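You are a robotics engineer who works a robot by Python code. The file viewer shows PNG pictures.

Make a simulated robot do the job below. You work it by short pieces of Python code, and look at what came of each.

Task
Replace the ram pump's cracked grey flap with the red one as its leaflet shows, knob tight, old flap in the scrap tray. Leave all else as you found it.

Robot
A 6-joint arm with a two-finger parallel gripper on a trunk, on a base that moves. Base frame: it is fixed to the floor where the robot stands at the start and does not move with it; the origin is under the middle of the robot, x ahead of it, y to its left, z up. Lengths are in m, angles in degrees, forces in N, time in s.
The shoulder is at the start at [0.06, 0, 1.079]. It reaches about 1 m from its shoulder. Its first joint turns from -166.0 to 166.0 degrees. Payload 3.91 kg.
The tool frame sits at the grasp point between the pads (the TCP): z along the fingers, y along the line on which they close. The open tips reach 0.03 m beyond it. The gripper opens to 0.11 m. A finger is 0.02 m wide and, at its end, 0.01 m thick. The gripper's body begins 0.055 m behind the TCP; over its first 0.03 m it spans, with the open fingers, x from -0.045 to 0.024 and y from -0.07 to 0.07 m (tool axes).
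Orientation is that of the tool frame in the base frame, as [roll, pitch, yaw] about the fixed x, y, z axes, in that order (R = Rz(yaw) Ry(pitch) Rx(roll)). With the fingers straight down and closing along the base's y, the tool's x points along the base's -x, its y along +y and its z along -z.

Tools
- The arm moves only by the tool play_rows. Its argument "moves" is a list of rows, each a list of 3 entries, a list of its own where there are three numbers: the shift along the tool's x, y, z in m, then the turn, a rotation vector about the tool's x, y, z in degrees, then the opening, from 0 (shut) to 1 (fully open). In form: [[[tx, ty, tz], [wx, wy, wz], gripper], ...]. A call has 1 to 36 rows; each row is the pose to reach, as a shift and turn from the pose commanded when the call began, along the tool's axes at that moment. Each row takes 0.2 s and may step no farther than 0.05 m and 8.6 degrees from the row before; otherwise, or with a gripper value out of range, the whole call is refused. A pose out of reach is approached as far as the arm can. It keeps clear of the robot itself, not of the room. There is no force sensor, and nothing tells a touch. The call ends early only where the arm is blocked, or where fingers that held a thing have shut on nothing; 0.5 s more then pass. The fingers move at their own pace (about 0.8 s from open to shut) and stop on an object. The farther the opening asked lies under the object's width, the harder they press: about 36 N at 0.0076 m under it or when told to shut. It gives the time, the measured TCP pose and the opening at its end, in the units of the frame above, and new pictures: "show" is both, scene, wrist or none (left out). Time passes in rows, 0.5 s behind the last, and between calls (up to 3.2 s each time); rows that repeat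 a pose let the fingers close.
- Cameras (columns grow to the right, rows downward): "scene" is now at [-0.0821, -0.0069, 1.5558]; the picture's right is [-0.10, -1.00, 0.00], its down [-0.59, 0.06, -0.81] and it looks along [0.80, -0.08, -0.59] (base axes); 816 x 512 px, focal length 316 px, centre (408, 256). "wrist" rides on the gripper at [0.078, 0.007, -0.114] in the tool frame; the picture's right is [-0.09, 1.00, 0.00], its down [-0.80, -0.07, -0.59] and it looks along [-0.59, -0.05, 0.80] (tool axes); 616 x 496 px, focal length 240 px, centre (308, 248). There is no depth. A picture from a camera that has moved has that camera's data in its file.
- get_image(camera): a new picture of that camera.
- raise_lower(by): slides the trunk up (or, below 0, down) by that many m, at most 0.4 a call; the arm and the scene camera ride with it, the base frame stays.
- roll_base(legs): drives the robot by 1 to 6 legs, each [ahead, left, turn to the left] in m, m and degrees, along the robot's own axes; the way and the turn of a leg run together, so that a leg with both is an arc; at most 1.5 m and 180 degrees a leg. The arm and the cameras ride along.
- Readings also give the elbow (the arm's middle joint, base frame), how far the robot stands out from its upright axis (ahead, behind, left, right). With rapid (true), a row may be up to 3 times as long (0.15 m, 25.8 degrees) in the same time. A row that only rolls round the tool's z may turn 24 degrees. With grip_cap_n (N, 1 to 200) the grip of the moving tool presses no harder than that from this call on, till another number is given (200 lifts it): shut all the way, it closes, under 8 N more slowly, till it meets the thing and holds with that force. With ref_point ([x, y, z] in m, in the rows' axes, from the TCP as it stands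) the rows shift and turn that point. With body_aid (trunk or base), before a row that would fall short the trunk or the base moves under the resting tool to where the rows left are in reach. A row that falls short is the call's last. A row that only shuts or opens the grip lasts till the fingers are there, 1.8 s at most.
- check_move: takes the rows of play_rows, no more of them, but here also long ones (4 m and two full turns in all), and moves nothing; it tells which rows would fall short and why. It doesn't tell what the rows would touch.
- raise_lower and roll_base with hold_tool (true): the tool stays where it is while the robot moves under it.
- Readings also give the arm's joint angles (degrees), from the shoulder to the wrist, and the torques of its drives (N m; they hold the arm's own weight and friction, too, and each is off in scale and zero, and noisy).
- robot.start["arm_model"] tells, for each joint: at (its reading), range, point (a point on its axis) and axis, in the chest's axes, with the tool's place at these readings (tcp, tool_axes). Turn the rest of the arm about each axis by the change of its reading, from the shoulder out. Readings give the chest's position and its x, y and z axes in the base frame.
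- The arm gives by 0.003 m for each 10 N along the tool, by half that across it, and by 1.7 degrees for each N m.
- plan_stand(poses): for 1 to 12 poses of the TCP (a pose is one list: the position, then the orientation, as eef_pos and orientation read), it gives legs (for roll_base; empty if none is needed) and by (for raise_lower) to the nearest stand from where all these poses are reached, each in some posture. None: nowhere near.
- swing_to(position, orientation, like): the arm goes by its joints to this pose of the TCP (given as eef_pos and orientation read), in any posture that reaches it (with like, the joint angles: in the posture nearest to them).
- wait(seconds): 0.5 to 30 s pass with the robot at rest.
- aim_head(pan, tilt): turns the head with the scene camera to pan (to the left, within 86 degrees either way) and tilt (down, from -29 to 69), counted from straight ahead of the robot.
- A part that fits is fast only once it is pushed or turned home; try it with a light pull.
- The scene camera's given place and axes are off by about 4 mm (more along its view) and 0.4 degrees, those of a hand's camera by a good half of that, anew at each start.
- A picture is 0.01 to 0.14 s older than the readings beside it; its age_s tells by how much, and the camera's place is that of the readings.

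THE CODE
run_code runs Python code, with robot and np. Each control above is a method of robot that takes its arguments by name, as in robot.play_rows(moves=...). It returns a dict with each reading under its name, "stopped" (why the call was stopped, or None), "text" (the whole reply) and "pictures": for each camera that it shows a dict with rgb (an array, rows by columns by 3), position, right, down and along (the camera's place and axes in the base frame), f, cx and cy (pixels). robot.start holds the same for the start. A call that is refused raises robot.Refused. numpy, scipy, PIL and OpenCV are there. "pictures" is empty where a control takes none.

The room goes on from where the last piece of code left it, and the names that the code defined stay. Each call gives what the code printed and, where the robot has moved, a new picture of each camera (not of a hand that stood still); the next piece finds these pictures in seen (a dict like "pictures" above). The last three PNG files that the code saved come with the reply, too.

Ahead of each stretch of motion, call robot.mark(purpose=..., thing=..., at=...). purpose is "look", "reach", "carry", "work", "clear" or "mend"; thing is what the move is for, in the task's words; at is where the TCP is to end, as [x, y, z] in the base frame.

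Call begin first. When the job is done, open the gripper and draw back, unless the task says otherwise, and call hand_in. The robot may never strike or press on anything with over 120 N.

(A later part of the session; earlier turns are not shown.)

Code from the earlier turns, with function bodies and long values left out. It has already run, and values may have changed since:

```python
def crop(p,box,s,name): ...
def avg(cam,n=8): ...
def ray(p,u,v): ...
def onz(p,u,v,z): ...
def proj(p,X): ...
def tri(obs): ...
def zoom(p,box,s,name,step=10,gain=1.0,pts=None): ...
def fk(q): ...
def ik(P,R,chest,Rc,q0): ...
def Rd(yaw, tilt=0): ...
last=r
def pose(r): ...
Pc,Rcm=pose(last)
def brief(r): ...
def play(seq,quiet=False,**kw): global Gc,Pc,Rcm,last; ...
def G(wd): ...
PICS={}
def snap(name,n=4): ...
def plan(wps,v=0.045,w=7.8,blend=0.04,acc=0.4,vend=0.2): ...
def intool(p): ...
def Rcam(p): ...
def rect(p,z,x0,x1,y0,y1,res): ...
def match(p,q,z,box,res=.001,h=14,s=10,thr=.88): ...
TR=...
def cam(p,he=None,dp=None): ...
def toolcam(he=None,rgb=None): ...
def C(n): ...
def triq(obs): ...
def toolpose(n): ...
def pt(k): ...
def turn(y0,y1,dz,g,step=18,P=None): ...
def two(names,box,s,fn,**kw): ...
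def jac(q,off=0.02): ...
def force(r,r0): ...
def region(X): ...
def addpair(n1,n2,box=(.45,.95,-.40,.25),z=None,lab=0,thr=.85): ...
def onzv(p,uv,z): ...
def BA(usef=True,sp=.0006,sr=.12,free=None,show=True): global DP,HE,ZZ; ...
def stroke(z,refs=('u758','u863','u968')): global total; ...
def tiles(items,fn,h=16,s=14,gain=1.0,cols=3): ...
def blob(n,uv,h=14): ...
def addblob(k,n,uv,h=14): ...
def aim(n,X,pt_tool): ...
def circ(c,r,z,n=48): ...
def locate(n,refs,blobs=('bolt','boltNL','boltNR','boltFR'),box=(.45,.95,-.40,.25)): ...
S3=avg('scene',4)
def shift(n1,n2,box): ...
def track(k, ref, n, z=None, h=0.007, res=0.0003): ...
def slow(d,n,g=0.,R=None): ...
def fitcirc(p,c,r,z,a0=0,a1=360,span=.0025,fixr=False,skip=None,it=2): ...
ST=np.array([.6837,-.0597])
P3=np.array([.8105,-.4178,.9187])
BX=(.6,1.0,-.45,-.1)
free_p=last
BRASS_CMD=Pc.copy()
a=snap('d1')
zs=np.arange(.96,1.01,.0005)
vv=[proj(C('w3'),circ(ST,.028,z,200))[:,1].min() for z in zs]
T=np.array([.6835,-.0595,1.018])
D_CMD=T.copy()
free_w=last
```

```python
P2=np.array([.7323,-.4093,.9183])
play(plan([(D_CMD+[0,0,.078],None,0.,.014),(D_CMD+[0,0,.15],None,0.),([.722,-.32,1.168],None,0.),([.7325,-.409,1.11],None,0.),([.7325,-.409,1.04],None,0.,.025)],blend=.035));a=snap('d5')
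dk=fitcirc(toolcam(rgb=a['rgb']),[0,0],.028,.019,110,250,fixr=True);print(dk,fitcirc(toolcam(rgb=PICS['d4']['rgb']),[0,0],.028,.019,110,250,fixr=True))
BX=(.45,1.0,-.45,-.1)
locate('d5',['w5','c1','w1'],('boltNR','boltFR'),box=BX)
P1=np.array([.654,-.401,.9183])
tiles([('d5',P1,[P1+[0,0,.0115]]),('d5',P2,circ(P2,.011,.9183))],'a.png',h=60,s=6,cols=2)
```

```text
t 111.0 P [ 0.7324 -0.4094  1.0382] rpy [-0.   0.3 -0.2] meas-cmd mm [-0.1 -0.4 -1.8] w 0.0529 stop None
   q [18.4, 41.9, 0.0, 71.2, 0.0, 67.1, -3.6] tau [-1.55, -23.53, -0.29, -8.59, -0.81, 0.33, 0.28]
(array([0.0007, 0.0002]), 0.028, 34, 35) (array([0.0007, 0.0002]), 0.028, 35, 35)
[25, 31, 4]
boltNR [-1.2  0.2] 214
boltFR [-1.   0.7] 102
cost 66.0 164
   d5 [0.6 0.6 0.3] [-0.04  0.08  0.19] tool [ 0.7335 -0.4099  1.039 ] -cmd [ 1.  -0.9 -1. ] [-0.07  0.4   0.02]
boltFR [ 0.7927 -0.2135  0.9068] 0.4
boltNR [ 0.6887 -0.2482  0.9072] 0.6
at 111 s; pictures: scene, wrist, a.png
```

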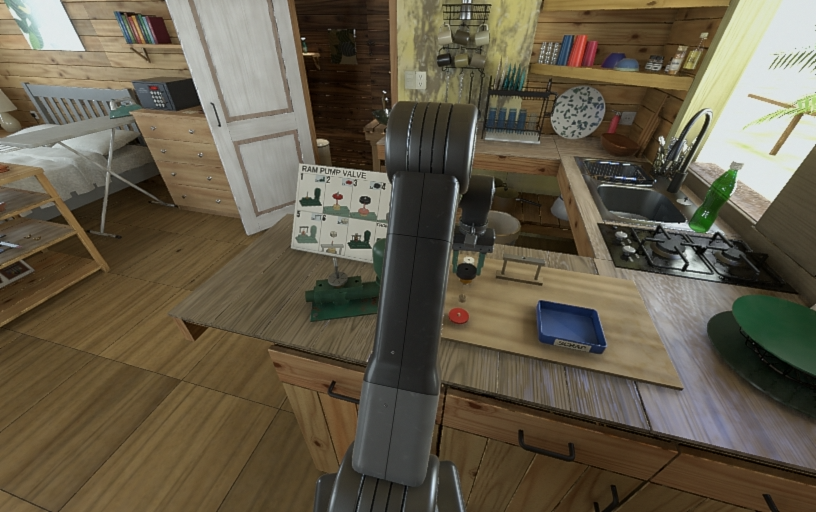

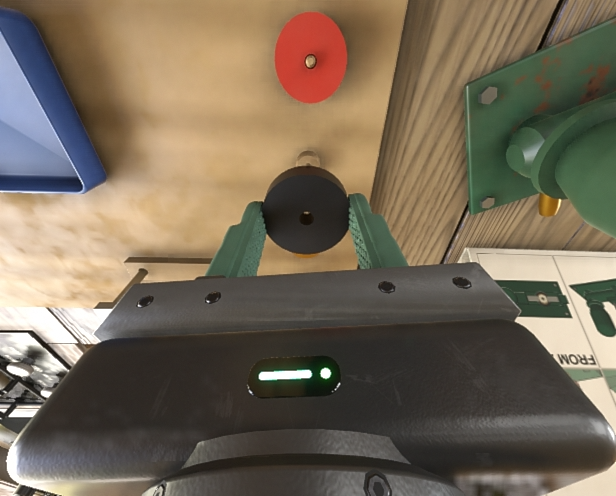

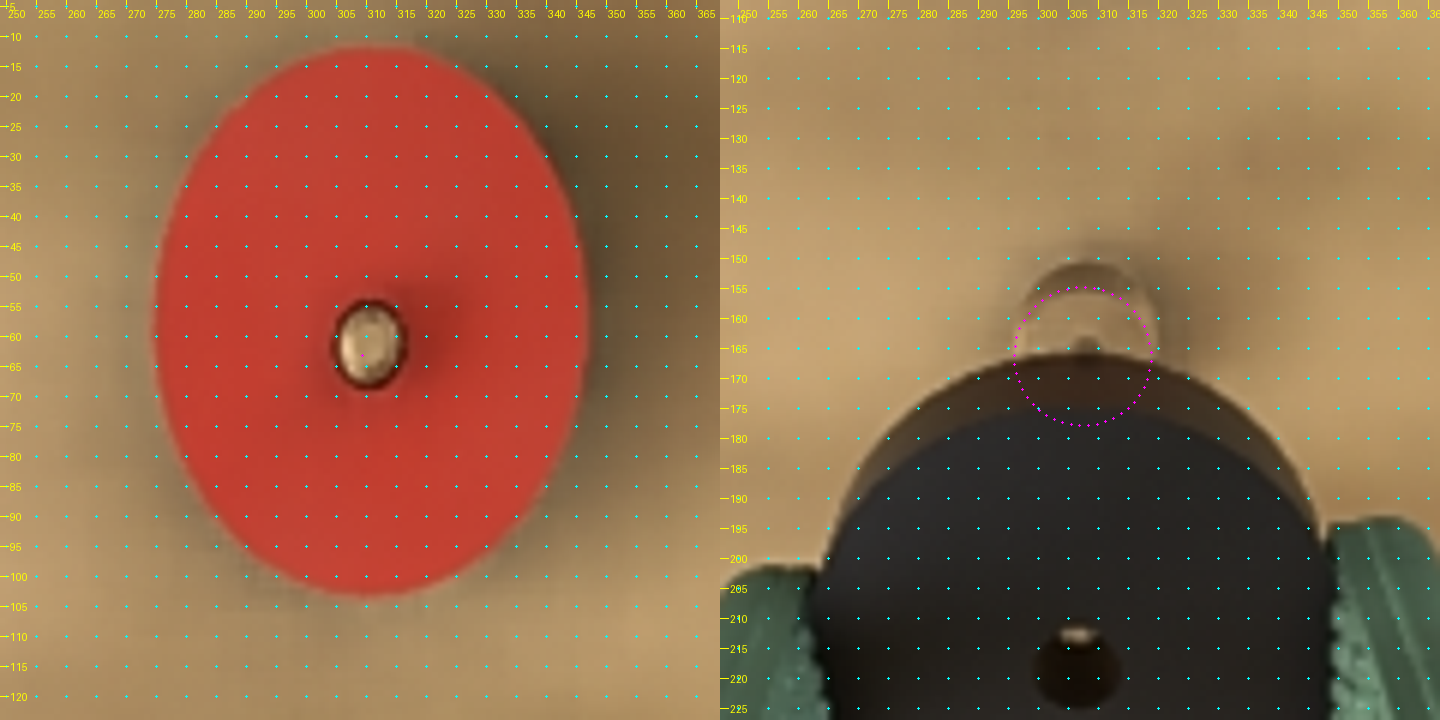

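```python
rf=fitcirc(C('d5'),P1,.028,.9225);print(rf,fitcirc(C('k5'),P1,.028,.9225,150,380))
T=aim('d5',P2+[0,.0003,0],[.0007,.0002,.0344]);print(T);r0=last
play(plan([(T+[0,0,.02],None,0.),(T-[0,0,.0012],None,0.,.007)],v=.022,blend=.004));snap('d6');print(force(last,r0))
locate('d6',['d5'],('boltNR','boltFR'),box=BX);print(fitcirc(C('d6'),P1,.028,.9225,-100,100))
two(['d5','d6'],(248,140,365,275),5,'a.png',gain=1.4)
```

```text
(array([ 0.6529, -0.3998]), np.float64(0.02711), 89, 90) (array([ 0.6532, -0.4021]), np.float64(0.02728), 38, 58)
[ 0.7322 -0.4082  0.9537]
t 113.1 P [ 0.7311 -0.4095  0.9533] rpy [-0.   0.3 -0.2] meas-cmd mm [-1.1 -1.3  0.8] w 0.0529 stop None
   q [18.4, 48.6, 0.0, 75.2, 0.0, 56.4, -3.7] tau [-0.34, -22.02, -0.47, -6.95, -0.76, 0.31, 0.3]
(array([0.4, 1.2, 3.9]), np.float64(0.02))
[5]
cost 8.2 16
   d6 [ 0.7 -0.2  0.3] [ 0.01 -0.11 -0.04] tool [ 0.7331 -0.41    0.9535] -cmd [ 0.9 -1.8  1. ] [-0.03  0.14 -0.19]
(array([ 0.6533, -0.3997]), np.float64(0.02732), 50, 50)
at 113 s; pictures: scene, wrist, a.png
```

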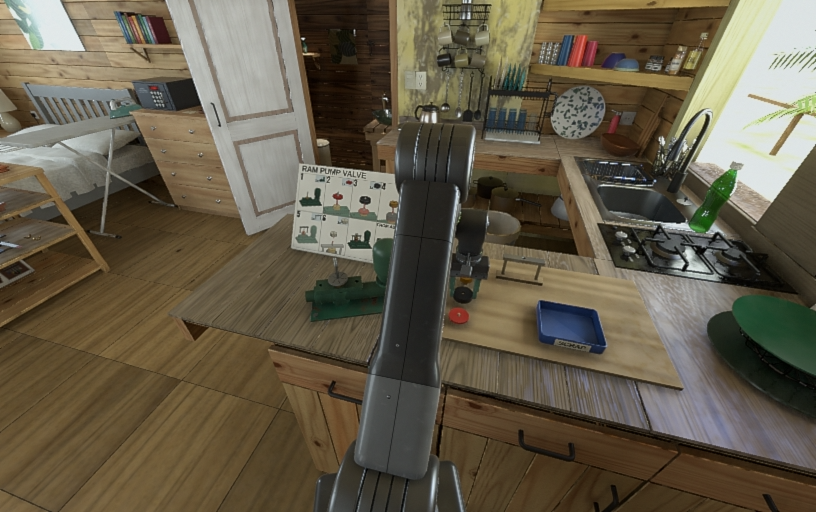

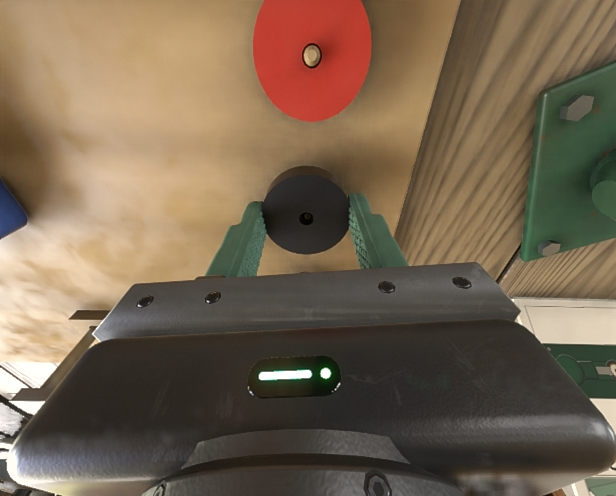

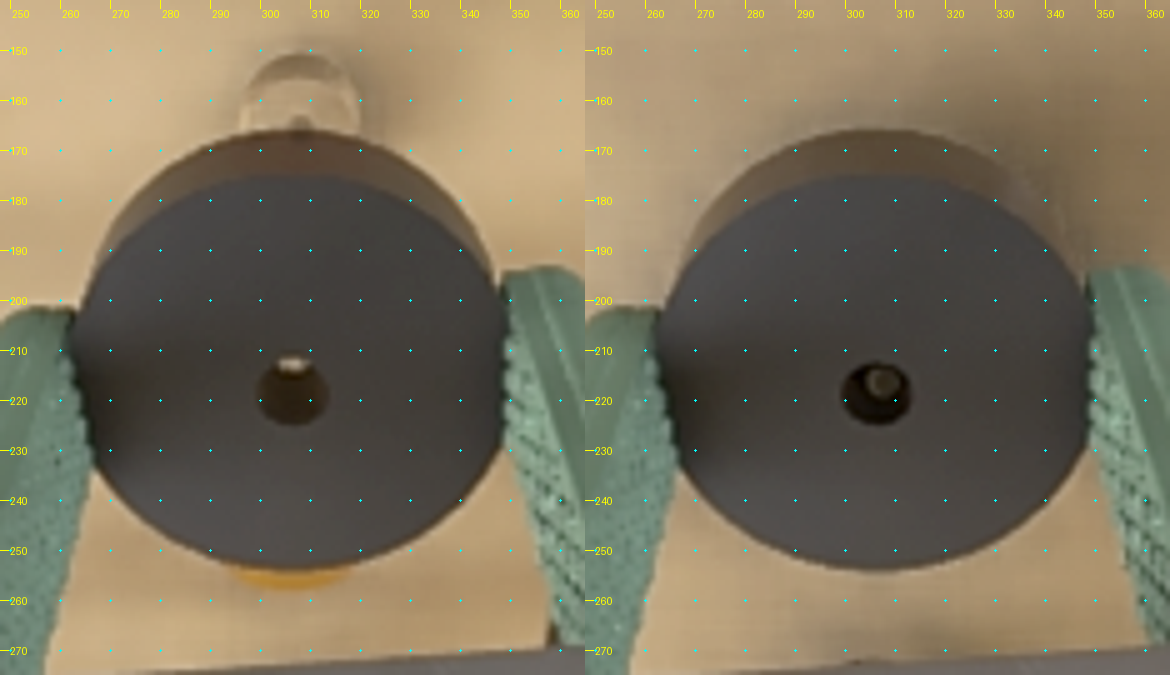

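```python
DARK_CMD=Pc.copy()
robot.mark(purpose='clear',thing='dark weight',at=(Pc+[0,0,.05]).tolist())
play([(Pc.copy(),Rcm.copy(),G(.07))],quiet=True);snap('d7')
robot.mark(purpose='reach',thing='cracked grey flap',at=[.6835,-.0595,1.006])
play(plan([(DARK_CMD+[0,0,.07],None,None,.03),([.722,-.32,1.16],None,None),([.6833,-.0594,1.16],None,None),([.6833,-.0594,1.055],None,None,.025)],blend=.04));a=snap('g1')
locate('g1',['d1','w4'],('boltNL','boltNR','bolt'))
for z in (.984,.985,.986): print(fitcirc(C('g1'),ST,.027,z,-100,100))
zoom(a,(230,110,390,260),7,'a.png',gain=1.3,pts=proj(C('g1'),np.vstack([circ(ST,.027,.985),circ(ST,.004,.985,12),circ(ST,.003,1.052,12)])))
```

```text
t 118.6 P [ 0.6839 -0.0587  1.0551] rpy [-0.1  0.4 -0.2] meas-cmd mm [0.6 0.7 0.1] w 0.0701 stop None
   q [-17.9, 40.8, 0.0, 70.3, 0.2, 69.2, 32.6] tau [-1.17, -20.97, -0.28, -7.71, -0.63, 0.25, 0.21]
[39, 35]
boltNL [0.8 0.6] 226
boltNR [0.3 0.2] 109
bolt [0.7 0.9] 106
cost 75.7 228
   g1 [-0.2 -0.4 -0.4] [-0.02  0.06  0.09] tool [ 0.6844 -0.0595  1.056 ] -cmd [ 1.1 -0.1  1. ] [-0.06  0.3  -0.07]
bolt [0.7136 0.024  0.9076] 0.3
boltNR [ 0.6887 -0.2482  0.9072] 0.6
boltNL [ 0.6094 -0.0108  0.9084] 0.5
(array([ 0.6833, -0.0594]), np.float64(0.02717), 38, 50)
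(array([ 0.6829, -0.0593]), np.float64(0.02704), 38, 50)
(array([ 0.6825, -0.0593]), np.float64(0.02687), 38, 50)
at 119 s; pictures: scene, wrist, a.png
```

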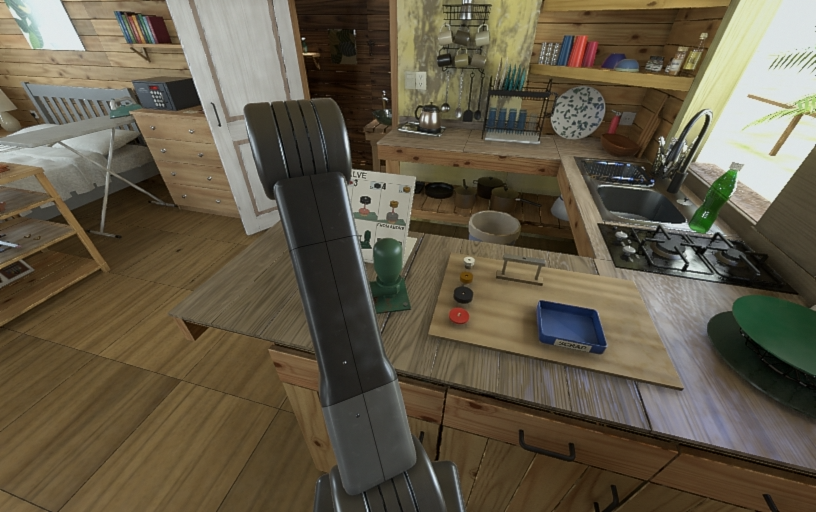

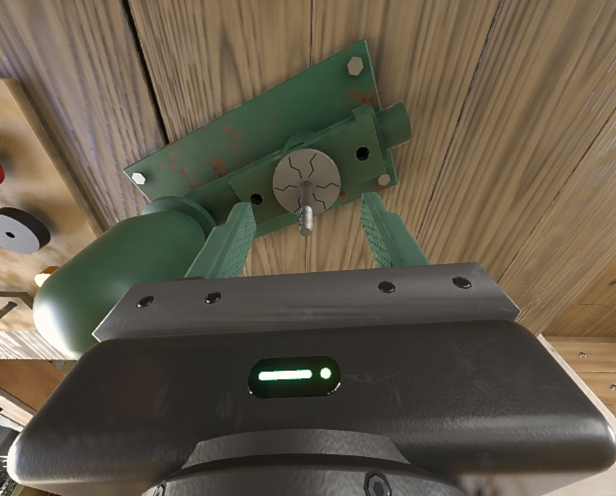

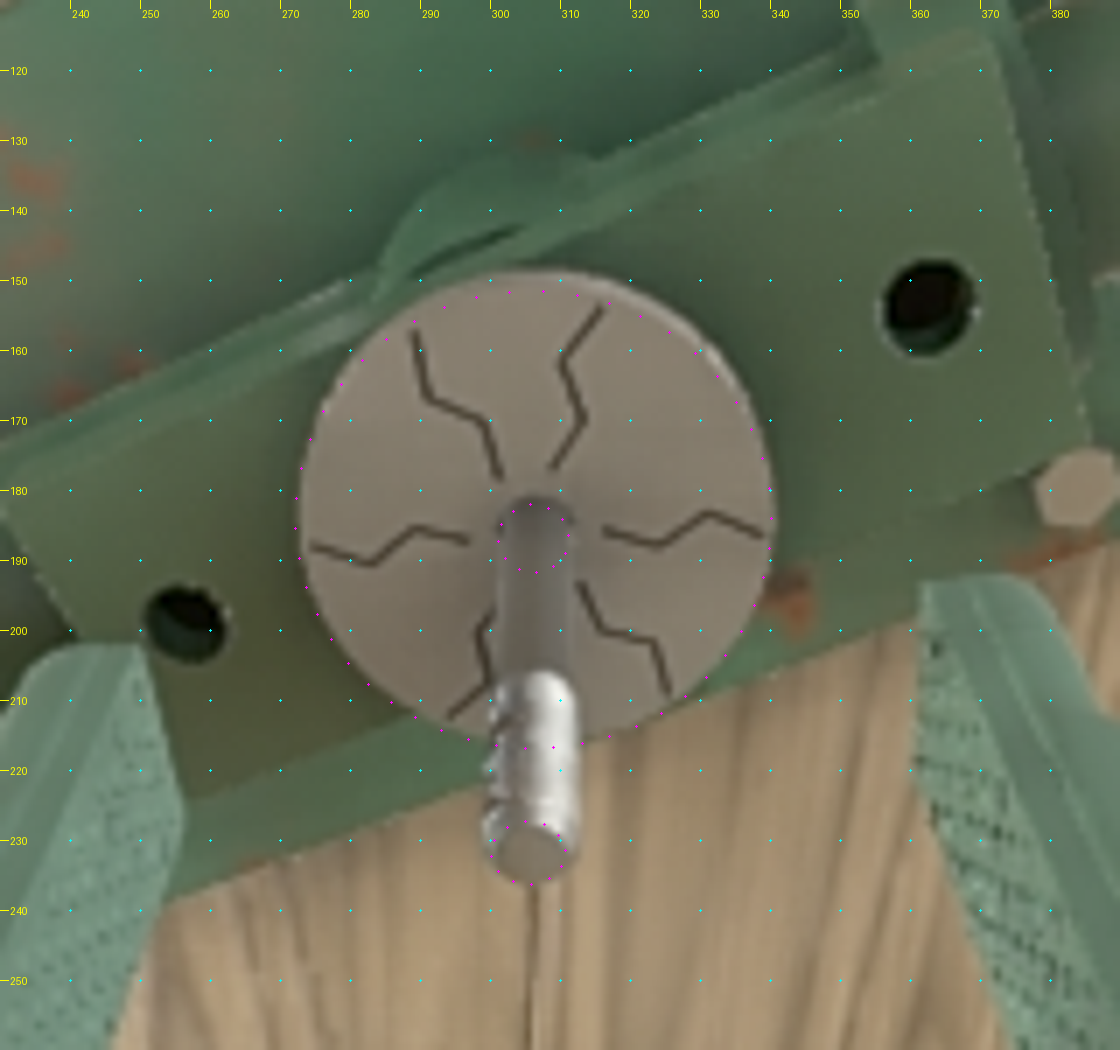

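```python
T=np.array([.6828,-.0595,1.004]);F_CMD=T.copy()
play(plan([(T,None,G(.066))],v=.02));snap('g2');free_w=last
play([(T,Rcm.copy(),0.)],grip_cap_n=20);snap('g3');print(force(last,free_w))
robot.mark(purpose='carry',thing='cracked grey flap',at=[.668,-.688,.945])
play(plan([(T+[0,0,.062],None,0.)],v=.014));snap('g4');print(force(last,free_w))
for n in ['g3','g4']: locate(n,['d3','d4'],('boltNL','boltNR'))
two(['g2','g3','g4'],(248,140,365,275),4,'a.png',gain=1.2)
S3c=dict(S3);S3c['cx']+=-1.6;S3c['cy']+=.13
for z in (.93,.94): 
    print([onz(S3c,*uv,z) for uv in [(538.5,300),(596,310),(607,346),(541.5,334.5)]],onz(C('b5'),130,221,z),onz(C('b5'),240,212,z))
```

```text
t 120.1 P [ 0.682  -0.0591  1.004 ] rpy [-0.1  0.4 -0.2] meas-cmd mm [-0.8  0.4  0. ] w 0.067 stop None
   q [-18.0, 44.2, 0.0, 73.6, 0.2, 62.5, 32.7] tau [-0.93, -21.84, -0.46, -7.37, -0.59, 0.36, 0.25]
t 121.7 P [ 0.6816 -0.0601  1.005 ] rpy [ 0.3  0.2 -0.1] meas-cmd mm [-1.2 -0.6  1. ] w 0.0505 stop None
   q [-17.9, 44.0, 0.0, 73.9, 0.4, 62.0, 32.5] tau [-0.72, -21.79, -0.73, -6.61, -0.55, 0.13, 0.18]
(array([-0.6, -0.1,  1.6]), np.float64(-0.07))
t 123.5 P [ 0.6825 -0.0598  1.0657] rpy [ 0.3  0.2 -0.1] meas-cmd mm [-0.3 -0.3 -0.3] w 0.0505 stop None
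   q [-17.9, 39.7, 0.0, 70.2, 0.4, 70.0, 32.5] tau [-0.54, -20.64, -0.69, -8.42, -0.71, 0.26, 0.21]
(array([-1.2, -0.1,  0.2]), np.float64(-0.04))
[45, 34]
boltNL [ 0.8 -0.6] 345
boltNR [-0.6 -0.8] 160
cost 87.5 220
   g3 [ 0.8 -0.2  0.2] [-0.1   0.1   0.09] tool [ 0.6823 -0.0602  1.0045] -cmd [-0.5 -0.7  0.5] [ 0.2   0.21 -0.15]
boltNR [ 0.6887 -0.2482  0.9072] 0.8
boltNL [ 0.6095 -0.0108  0.9084] 0.5
[27, 44]
boltNL [-0.3  0.8] 207
boltNR [-0.2  0.3] 104
cost 78.9 208
   g4 [-0.3  0.3 -0.4] [0.   0.04 0.04] tool [ 0.6825 -0.0603  1.0662] -cmd [-0.3 -0.8  0.2] [ 0.32  0.22 -0.12]
boltNR [ 0.6887 -0.2482  0.9072] 0.8
boltNL [ 0.6094 -0.0108  0.9084] 0.5
[array([ 0.7383, -0.6191,  0.93  ]), array([ 0.722 , -0.7662,  0.93  ]), array([ 0.5996, -0.7539,  0.93  ]), array([ 0.6119, -0.6046,  0.93  ])] [ 0.5984 -0.6057  0.93  ] [ 0.73   -0.6201  0.93  ]
[array([ 0.7272, -0.6148,  0.94  ]), array([ 0.7111, -0.7596,  0.94  ]), array([ 0.5907, -0.7475,  0.94  ]), array([ 0.6028, -0.6006,  0.94  ])] [ 0.608  -0.6018  0.94  ] [ 0.7342 -0.6156  0.94  ]
at 124 s; pictures: scene, wrist, a.png
```

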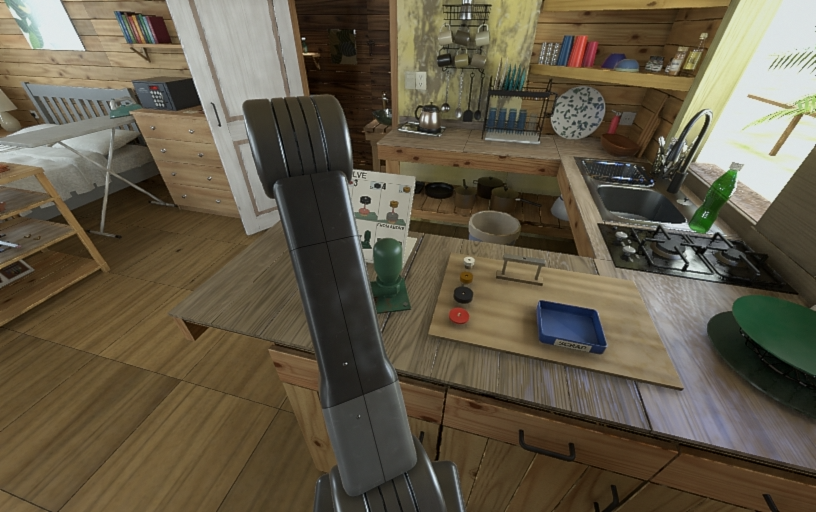

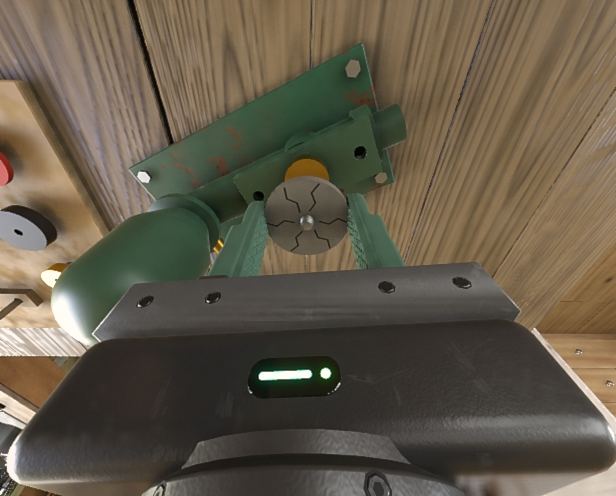

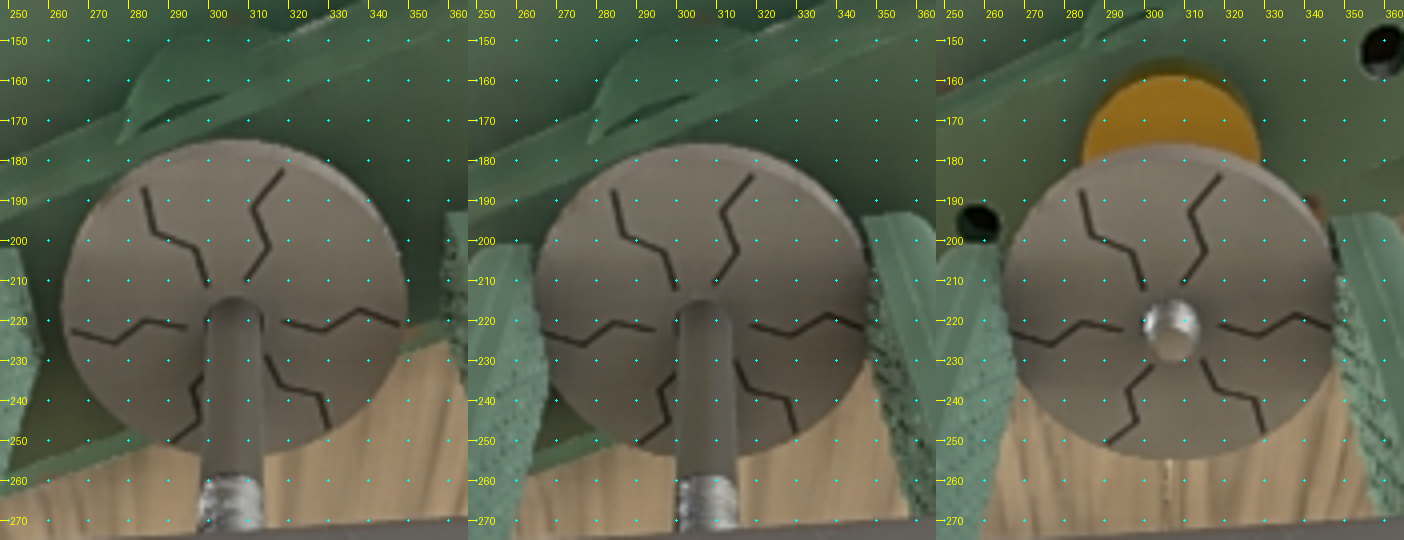

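```python
TRAY=np.array([.663,-.682,.9438])
play(plan([(F_CMD+[0,0,.085],None,0.,.014),(F_CMD+[0,0,.155],None,0.),([.672,-.32,1.16],None,0.),([.663,-.682,1.04],Rd(-6),0.),(TRAY+[0,0,.025],None,0.,.03),(TRAY,None,0.,.012)],blend=.04));a=snap('g5')
zoom(a,(150,60,460,290),4,'a.png',step=20,gain=1.2)
S4=avg('scene',4);zoom(S4,(295,235,490,335),7,'b.png',gain=1.3)
```

```text
t 129.1 P [ 0.6601 -0.6842  0.9419] rpy [ 0.1  0.2 -6. ] meas-cmd mm [-2.9 -2.2 -1.9] w 0.0505 stop None
   q [46.2, 54.6, 0.0, 64.8, 0.0, 60.7, -25.7] tau [-1.27, -25.3, -0.38, -6.62, -0.68, 0.21, 0.27]
at 129 s; pictures: scene, wrist, a.png, b.png
```

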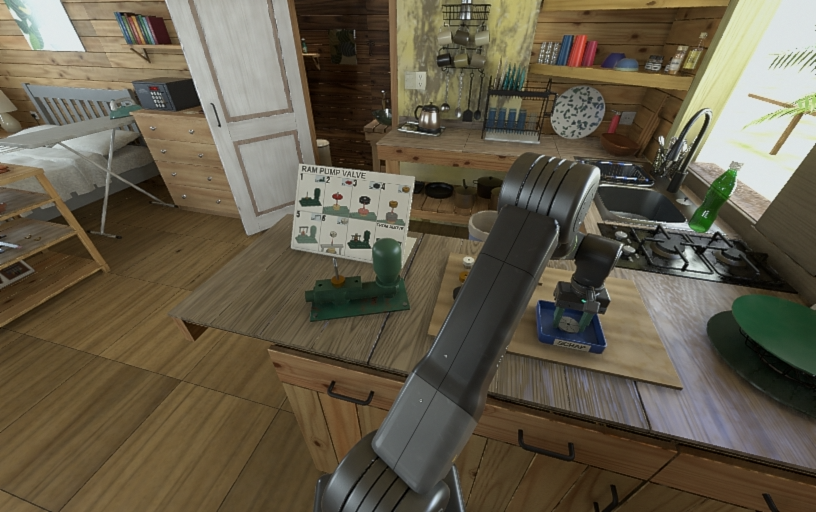

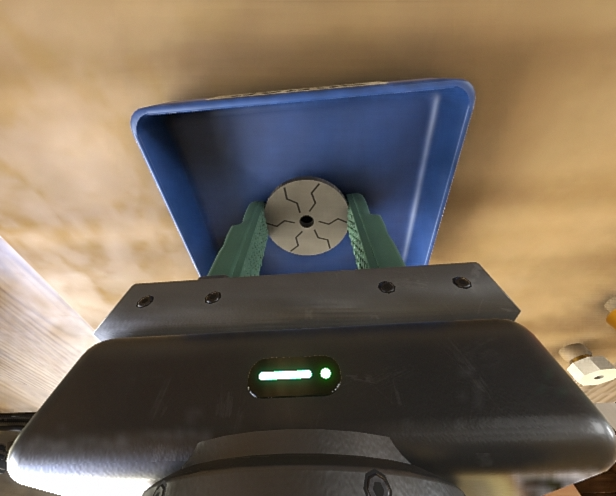

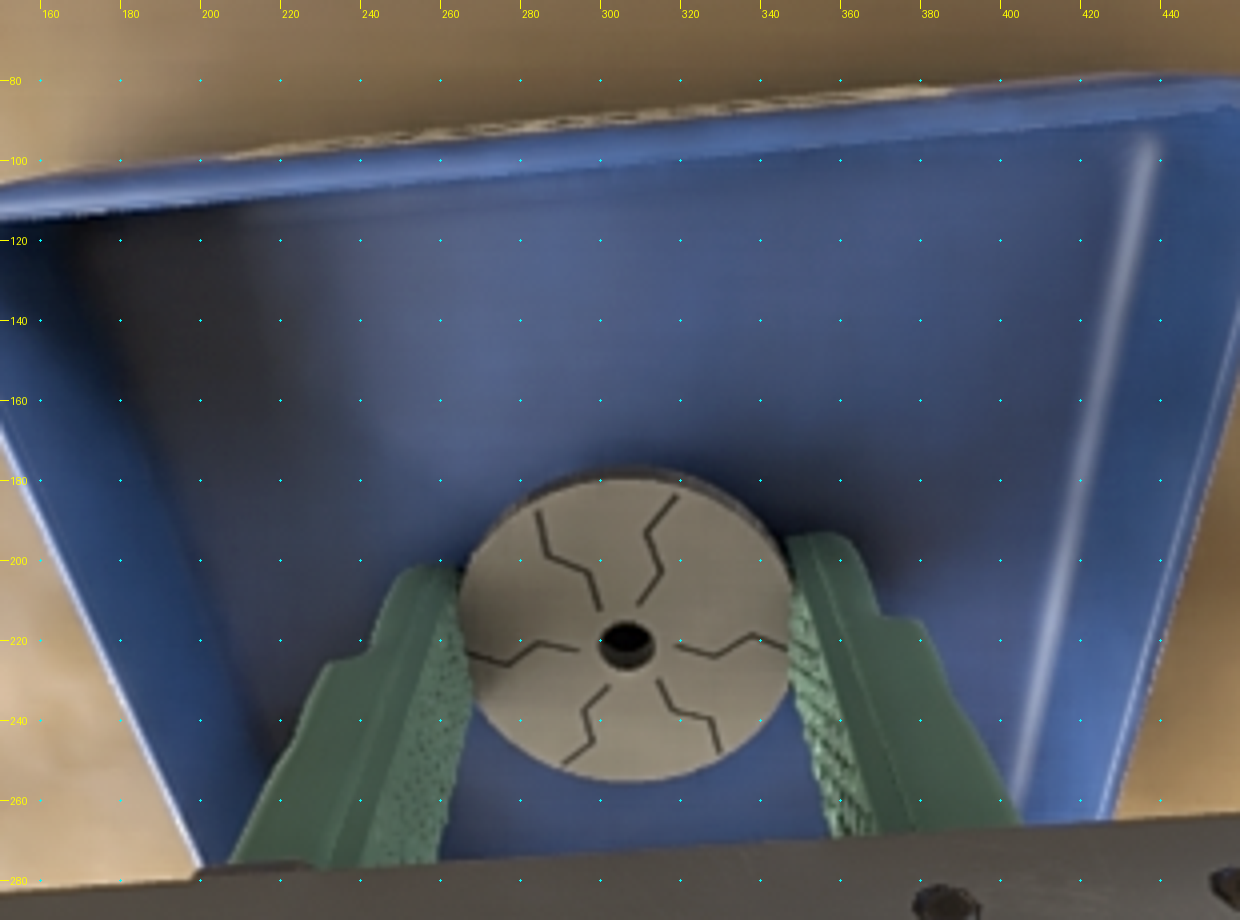

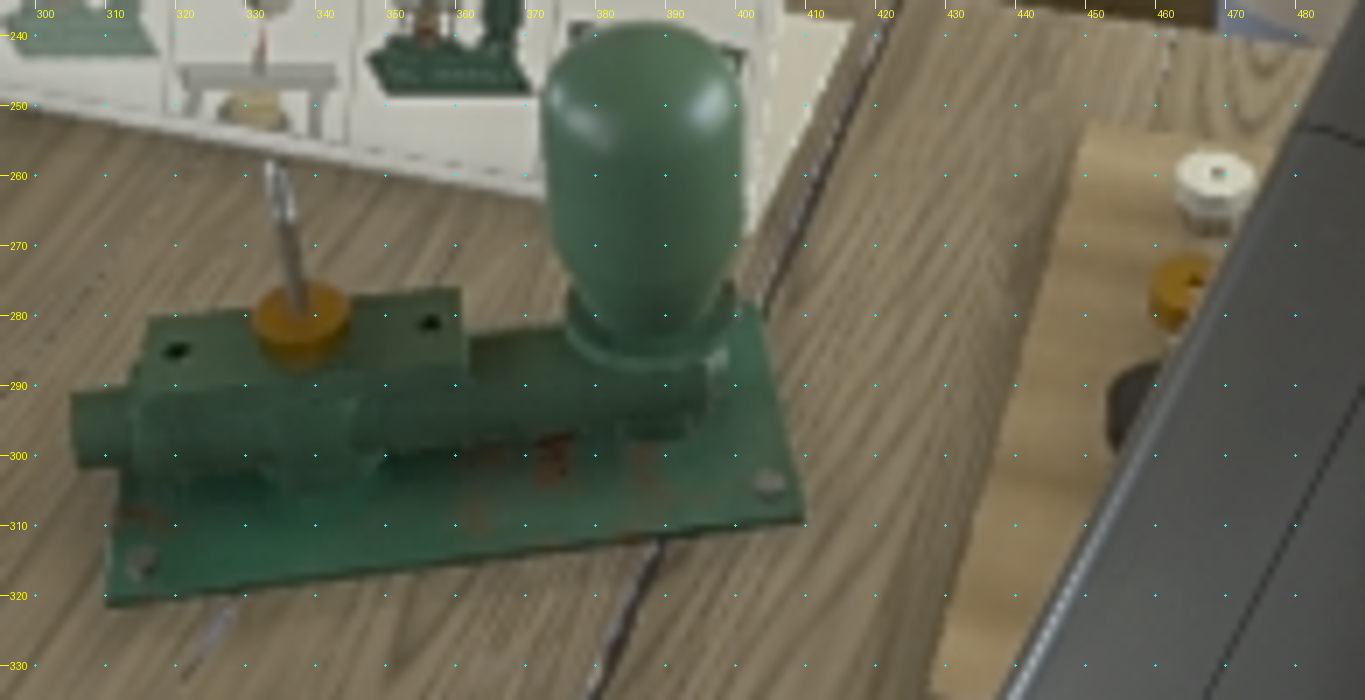

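```python
robot.mark(purpose='clear',thing='cracked grey flap',at=(Pc+[0,0,.05]).tolist())
play([(Pc.copy(),Rcm.copy(),G(.068))],quiet=True);snap('g6')
robot.mark(purpose='reach',thing='red flap',at=[.653,-.400,.945])
play(plan([(TRAY+[0,0,.075],None,None,.03),([.653,-.400,1.02],Rd(0),None),([.653,-.400,.985],None,None,.02)],blend=.035));a=snap('r1')
locate('r1',['d5','w1','k5'],('boltNR',),box=BX)
for z in (.9225,.9243): print(z,fitcirc(C('r1'),P1,.027,z,-100,100),fitcirc(C('d5'),P1,.027,z),fitcirc(C('d6'),P1,.027,z,-100,100))
zoom(a,(230,110,390,260),6,'a.png');two(['g5','g6'],(248,140,365,275),4,'b.png',gain=1.2)
```

```text
t 132.8 P [ 0.6517 -0.3985  0.9836] rpy [ 0.1  0.1 -0.1] meas-cmd mm [-1.3  1.5 -1.4] w 0.0674 stop None
   q [17.9, 38.0, 0.0, 89.5, 0.1, 52.5, -3.4] tau [-0.45, -18.44, -0.49, -6.48, -0.53, 0.28, 0.16]
[4, 5, 6]
cost 33.8 36
   r1 [-0.3  0.3  0.5] [0.09 0.03 0.02] tool [ 0.6529 -0.4     0.9845] -cmd [-0.1  0.  -0.5] [ 0.07  0.08 -0.06]
0.9225 (array([ 0.653 , -0.3995]), np.float64(0.0272), 49, 50) (array([ 0.6529, -0.3998]), np.float64(0.02711), 89, 90) (array([ 0.6533, -0.3997]), np.float64(0.02732), 50, 50)
0.9243 (array([ 0.6522, -0.3995]), np.float64(0.02692), 48, 50) (array([ 0.6529, -0.3998]), np.float64(0.0269), 89, 90) (array([ 0.6534, -0.3998]), np.float64(0.02698), 50, 50)
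at 133 s; pictures: scene, wrist, a.png, b.png
```

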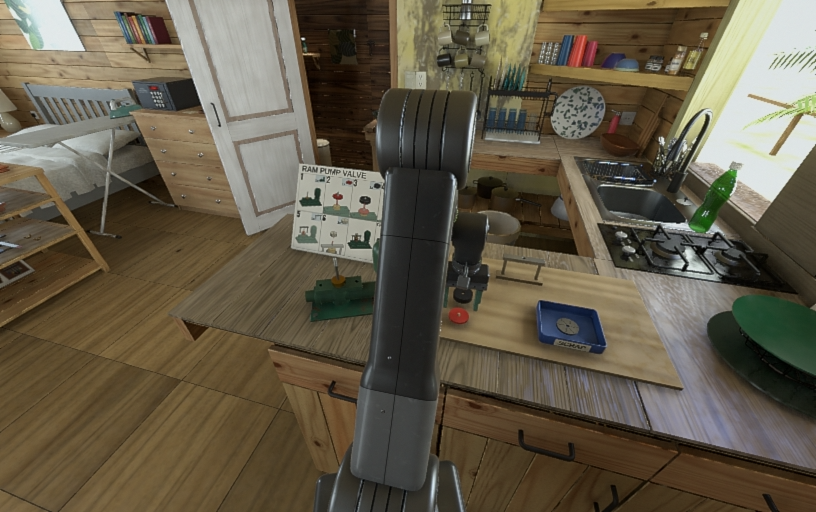

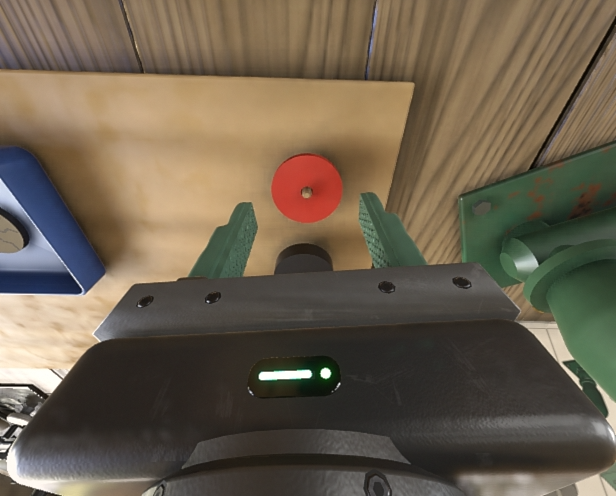

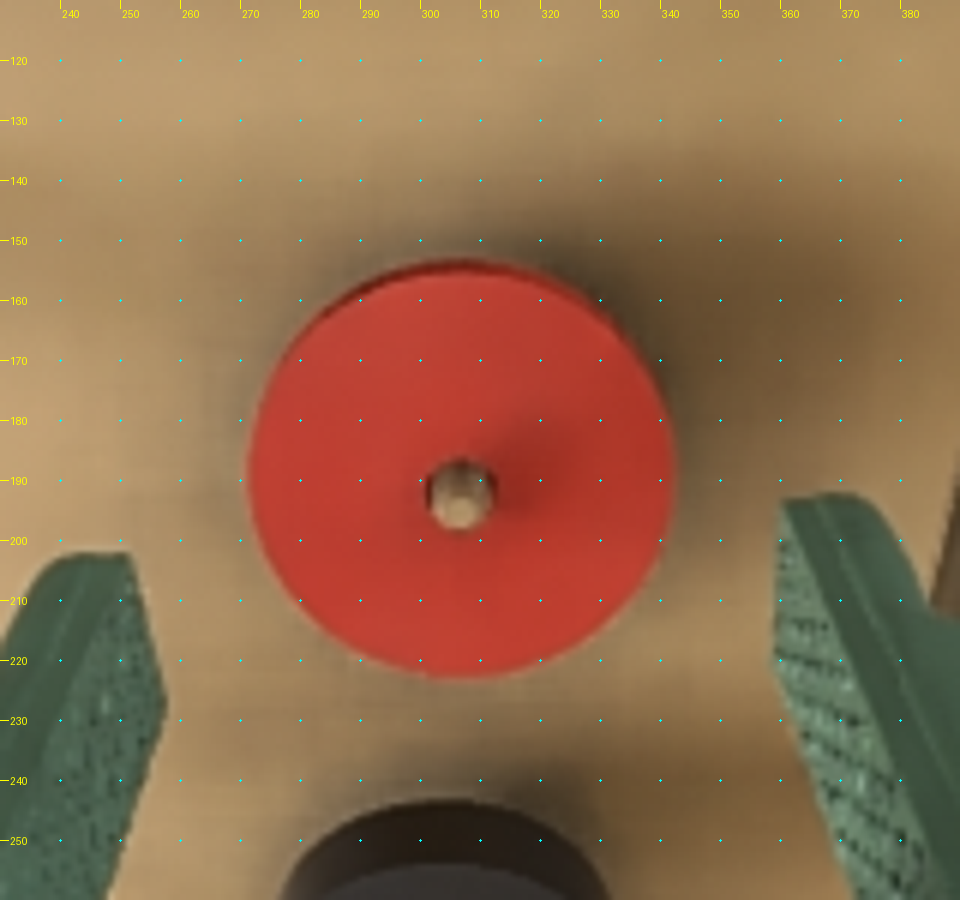

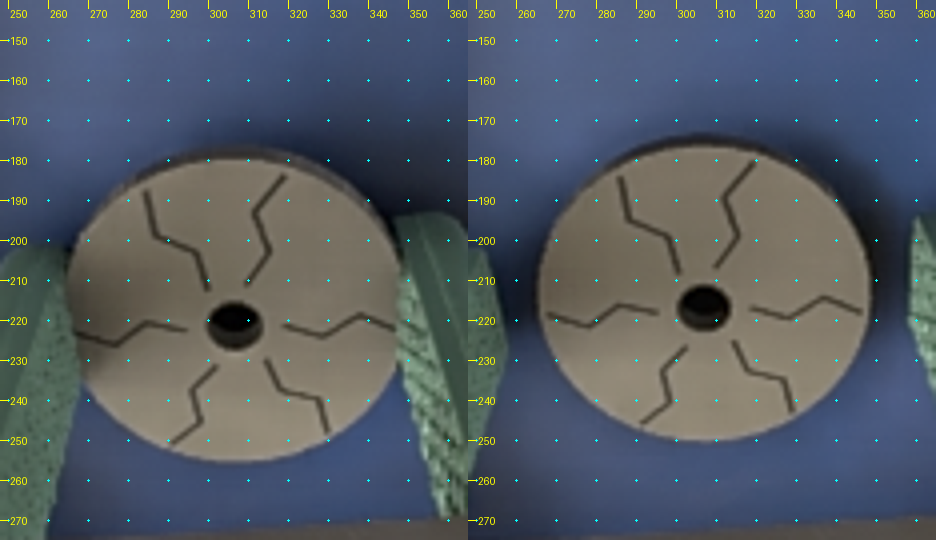

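```python
T=aim('r1',[.6526,-.3996,.9235],[0,0,.021]);print(T)
play(plan([(T,None,None)],v=.02));snap('r2')
play([(T,Rcm.copy(),0.)]);snap('r3')
robot.mark(purpose='carry',thing='red flap',at=[.6835,-.0595,1.005])
play(plan([(T+[0,0,.02],None,0.,.012),(T+[0,0,.09],None,0.),([.66,-.31,1.16],None,0.),([.6833,-.0595,1.16],None,0.),([.6833,-.0595,1.097],None,0.,.02)],blend=.04));a=snap('r4')
def locpump(n,refs=('d1','g4','w1')):
    locate(n,refs,('boltNL','boltNR','bolt'))
    for k in ['fL','fR']:
        uv=proj(C(n),pt(k))
        if uv[1]<187 or k=='fL': track(k,'w1',n,z=.963,h=.0075)
    BA(free=[n],show=False)
    P,R=toolpose(n);s=R.T@(np.r_[ST,1.052]-P);print('stem top in tool',s);return s
TR['stem']['d1']=(305.5,219.9);TR['stem']['g1']=(305.9,231.9);print(pt('stem'))
locpump('r4')
for n in ['g4','r3','r4']: print(n,fitcirc(toolcam(rgb=PICS[n]['rgb']),[0,0],.027,.021,115,245,fixr=True))
P,R=toolpose('g4');print('g4 stem',R.T@(np.r_[ST,1.045]-P))
two(['r3','r4'],(248,140,365,275),6,'a.png',gain=1.2)
```

```text
[ 0.6527 -0.3996  0.945 ]
t 134.1 P [ 0.6517 -0.4015  0.9445] rpy [ 0.1  0.2 -0.1] meas-cmd mm [-1.  -1.9 -0.5] w 0.0674 stop None
   q [18.0, 42.1, 0.0, 90.9, 0.1, 47.2, -3.5] tau [-0.37, -19.09, -0.46, -5.92, -0.46, 0.18, 0.22]
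t 135.7 P [ 0.6515 -0.4015  0.9449] rpy [ 0.3 -0.1 -0.1] meas-cmd mm [-1.2 -1.9 -0.1] w 0.0523 stop None
   q [18.1, 41.9, 0.0, 91.0, 0.4, 46.9, -3.8] tau [-0.03, -19.49, -0.5, -4.69, -0.47, 0.42, 0.15]
t 140.2 P [ 0.6813 -0.0593  1.0984] rpy [0.  0.4 0. ] meas-cmd mm [-2.   0.2  1.4] w 0.0522 stop None
   q [-18.0, 38.1, 0.0, 67.4, 0.3, 74.6, 32.6] tau [-0.77, -21.34, -0.52, -8.46, -0.57, 0.22, 0.25]
[ 0.6834 -0.0597  1.0524]
[38, 43, 51]
boltNL [0.7 1.3] 166
boltNR [1.4 0.5] 89
bolt [0.5 0.9] 89
cost 96.9 358
   r4 [-0.5 -0.5  0.2] [-0.06  0.09  0.07] tool [ 0.683  -0.059   1.0978] -cmd [-0.3  0.5  0.8] [0.07 0.35 0.04]
bolt [0.7136 0.024  0.9076] 0.3
boltNR [ 0.6887 -0.2482  0.9072] 0.9
boltNL [ 0.6094 -0.0108  0.9084] 0.5
cost 97.9 370
stem top in tool [-0.0011 -0.0008  0.0458]
g4 (array([-0.0027,  0.0003]), 0.027, 27, 33)
r3 (array([0.0003, 0.0003]), 0.027, 33, 33)
r4 (array([0.0002, 0.0003]), 0.027, 32, 33)
g4 stem [-0.0013  0.0005  0.0212]
at 140 s; pictures: scene, wrist, a.png
```

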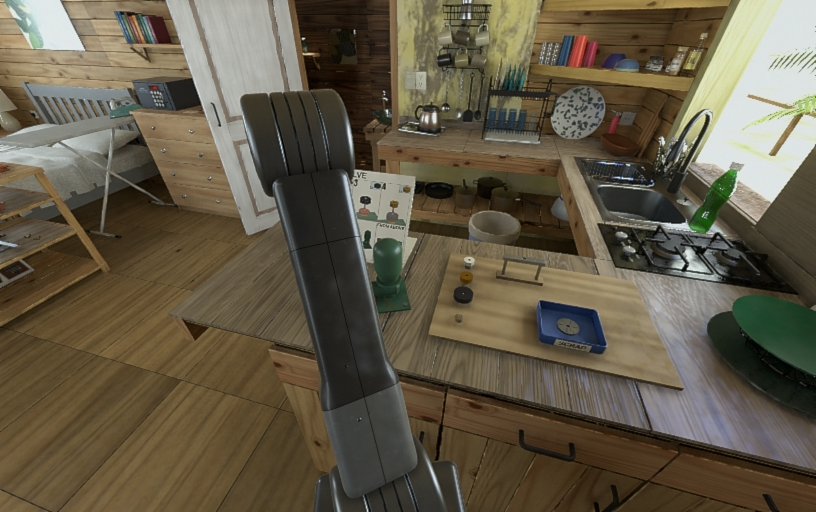

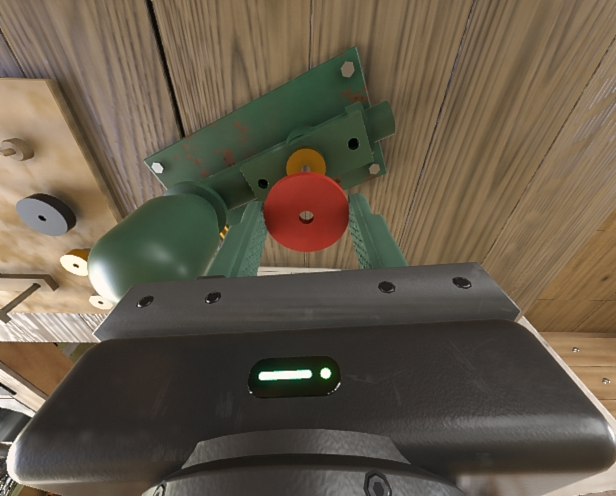

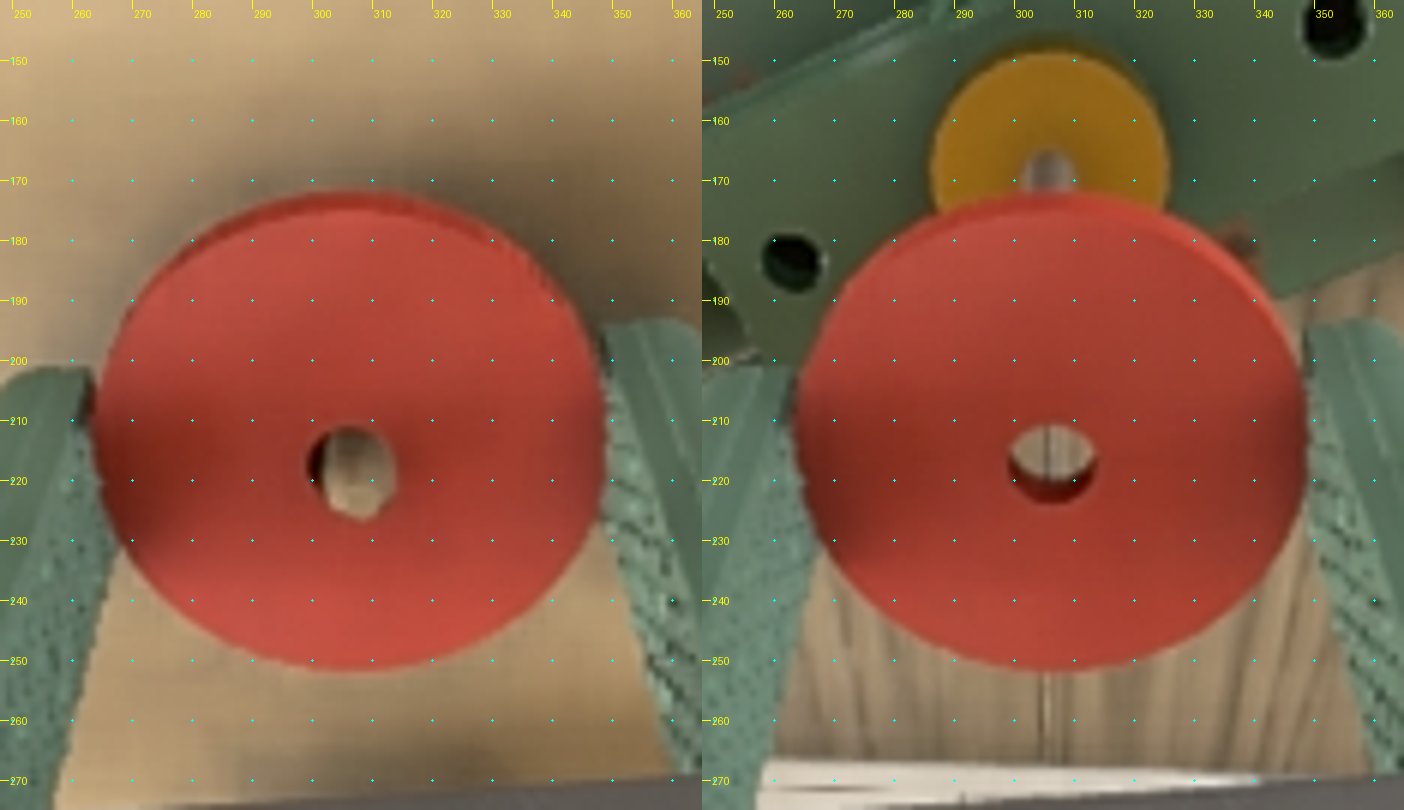

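```python
for n in ['g4','g5','r4']:
    for z in (.020,.021): print(n,z,fitcirc(toolcam(rgb=PICS[n]['rgb']),[-.001,0],.027,z,75,285))
print('hole r4',fitcirc(toolcam(rgb=PICS['r4']['rgb']),[0,0],.0046,.021,-70,70,span=.001))
print('g4 tip',onz(toolcam(),307.1,226.2,.0138))
TIP=np.array([.6836,-.0597,1.0524])
T=aim('r4',TIP+[0,0,.002],[.0003,.0003,.027]);print(T)
play(plan([(T,None,0.)],v=.007));snap('r5');free_w=last
locpump('r5',('r4','d1','g4'))
zoom(PICS['r5'],(286,195,326,235),20,'a.png',step=5,pts=proj(C('r5'),circ(TIP,.003,1.0524,24)))
zoom(PICS['g4'],(286,200,326,240),20,'b.png',step=5,pts=proj(C('g4'),circ(TIP,.003,1.0524,24)),gain=1.3)
```

```text
g4 0.02 (array([-0.0024,  0.0003]), np.float64(0.02663), 33, 53)
g4 0.021 (array([-0.003 ,  0.0003]), np.float64(0.02682), 33, 53)
g5 0.02 (array([-0.002 ,  0.0005]), np.float64(0.02712), 38, 53)
g5 0.021 (array([-0.0028,  0.0004]), np.float64(0.02719), 34, 52)
r4 0.02 (array([0.0006, 0.0003]), np.float64(0.02668), 48, 53)
r4 0.021 (array([0.0001, 0.0003]), np.float64(0.02688), 49, 53)
hole r4 (array([0.0004, 0.0002]), np.float64(0.00475), 33, 35)
g4 tip [-0.0016  0.0005  0.0138]
[ 0.6845 -0.0605  1.0806]
t 141.3 P [ 0.6836 -0.0601  1.0811] rpy [ 0.1  0.4 -0.1] meas-cmd mm [-0.9  0.4  0.5] w 0.0522 stop None
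   q [-17.8, 39.1, 0.0, 68.6, 0.3, 72.4, 32.4] tau [-0.82, -20.92, -0.36, -7.82, -0.7, 0.17, 0.29]
[38, 38, 49]
boltNL [0.4 1. ] 188
boltNR [0.6 0.3] 97
bolt [0.2 0.9] 97
cost 121.2 350
   r5 [-0.5 -0.4 -0.1] [0.01 0.07 0.1 ] tool [ 0.6842 -0.0599  1.0811] -cmd [-0.3  0.6  0.5] [0.07 0.42 0.01]
bolt [0.7136 0.024  0.9077] 0.3
boltNR [ 0.6887 -0.2482  0.9072] 0.9
boltNL [ 0.6094 -0.0108  0.9084] 0.5
cost 122.1 358
stem top in tool [0.0003 0.0002 0.0291]
at 141 s; pictures: scene, wrist, a.png, b.png
```

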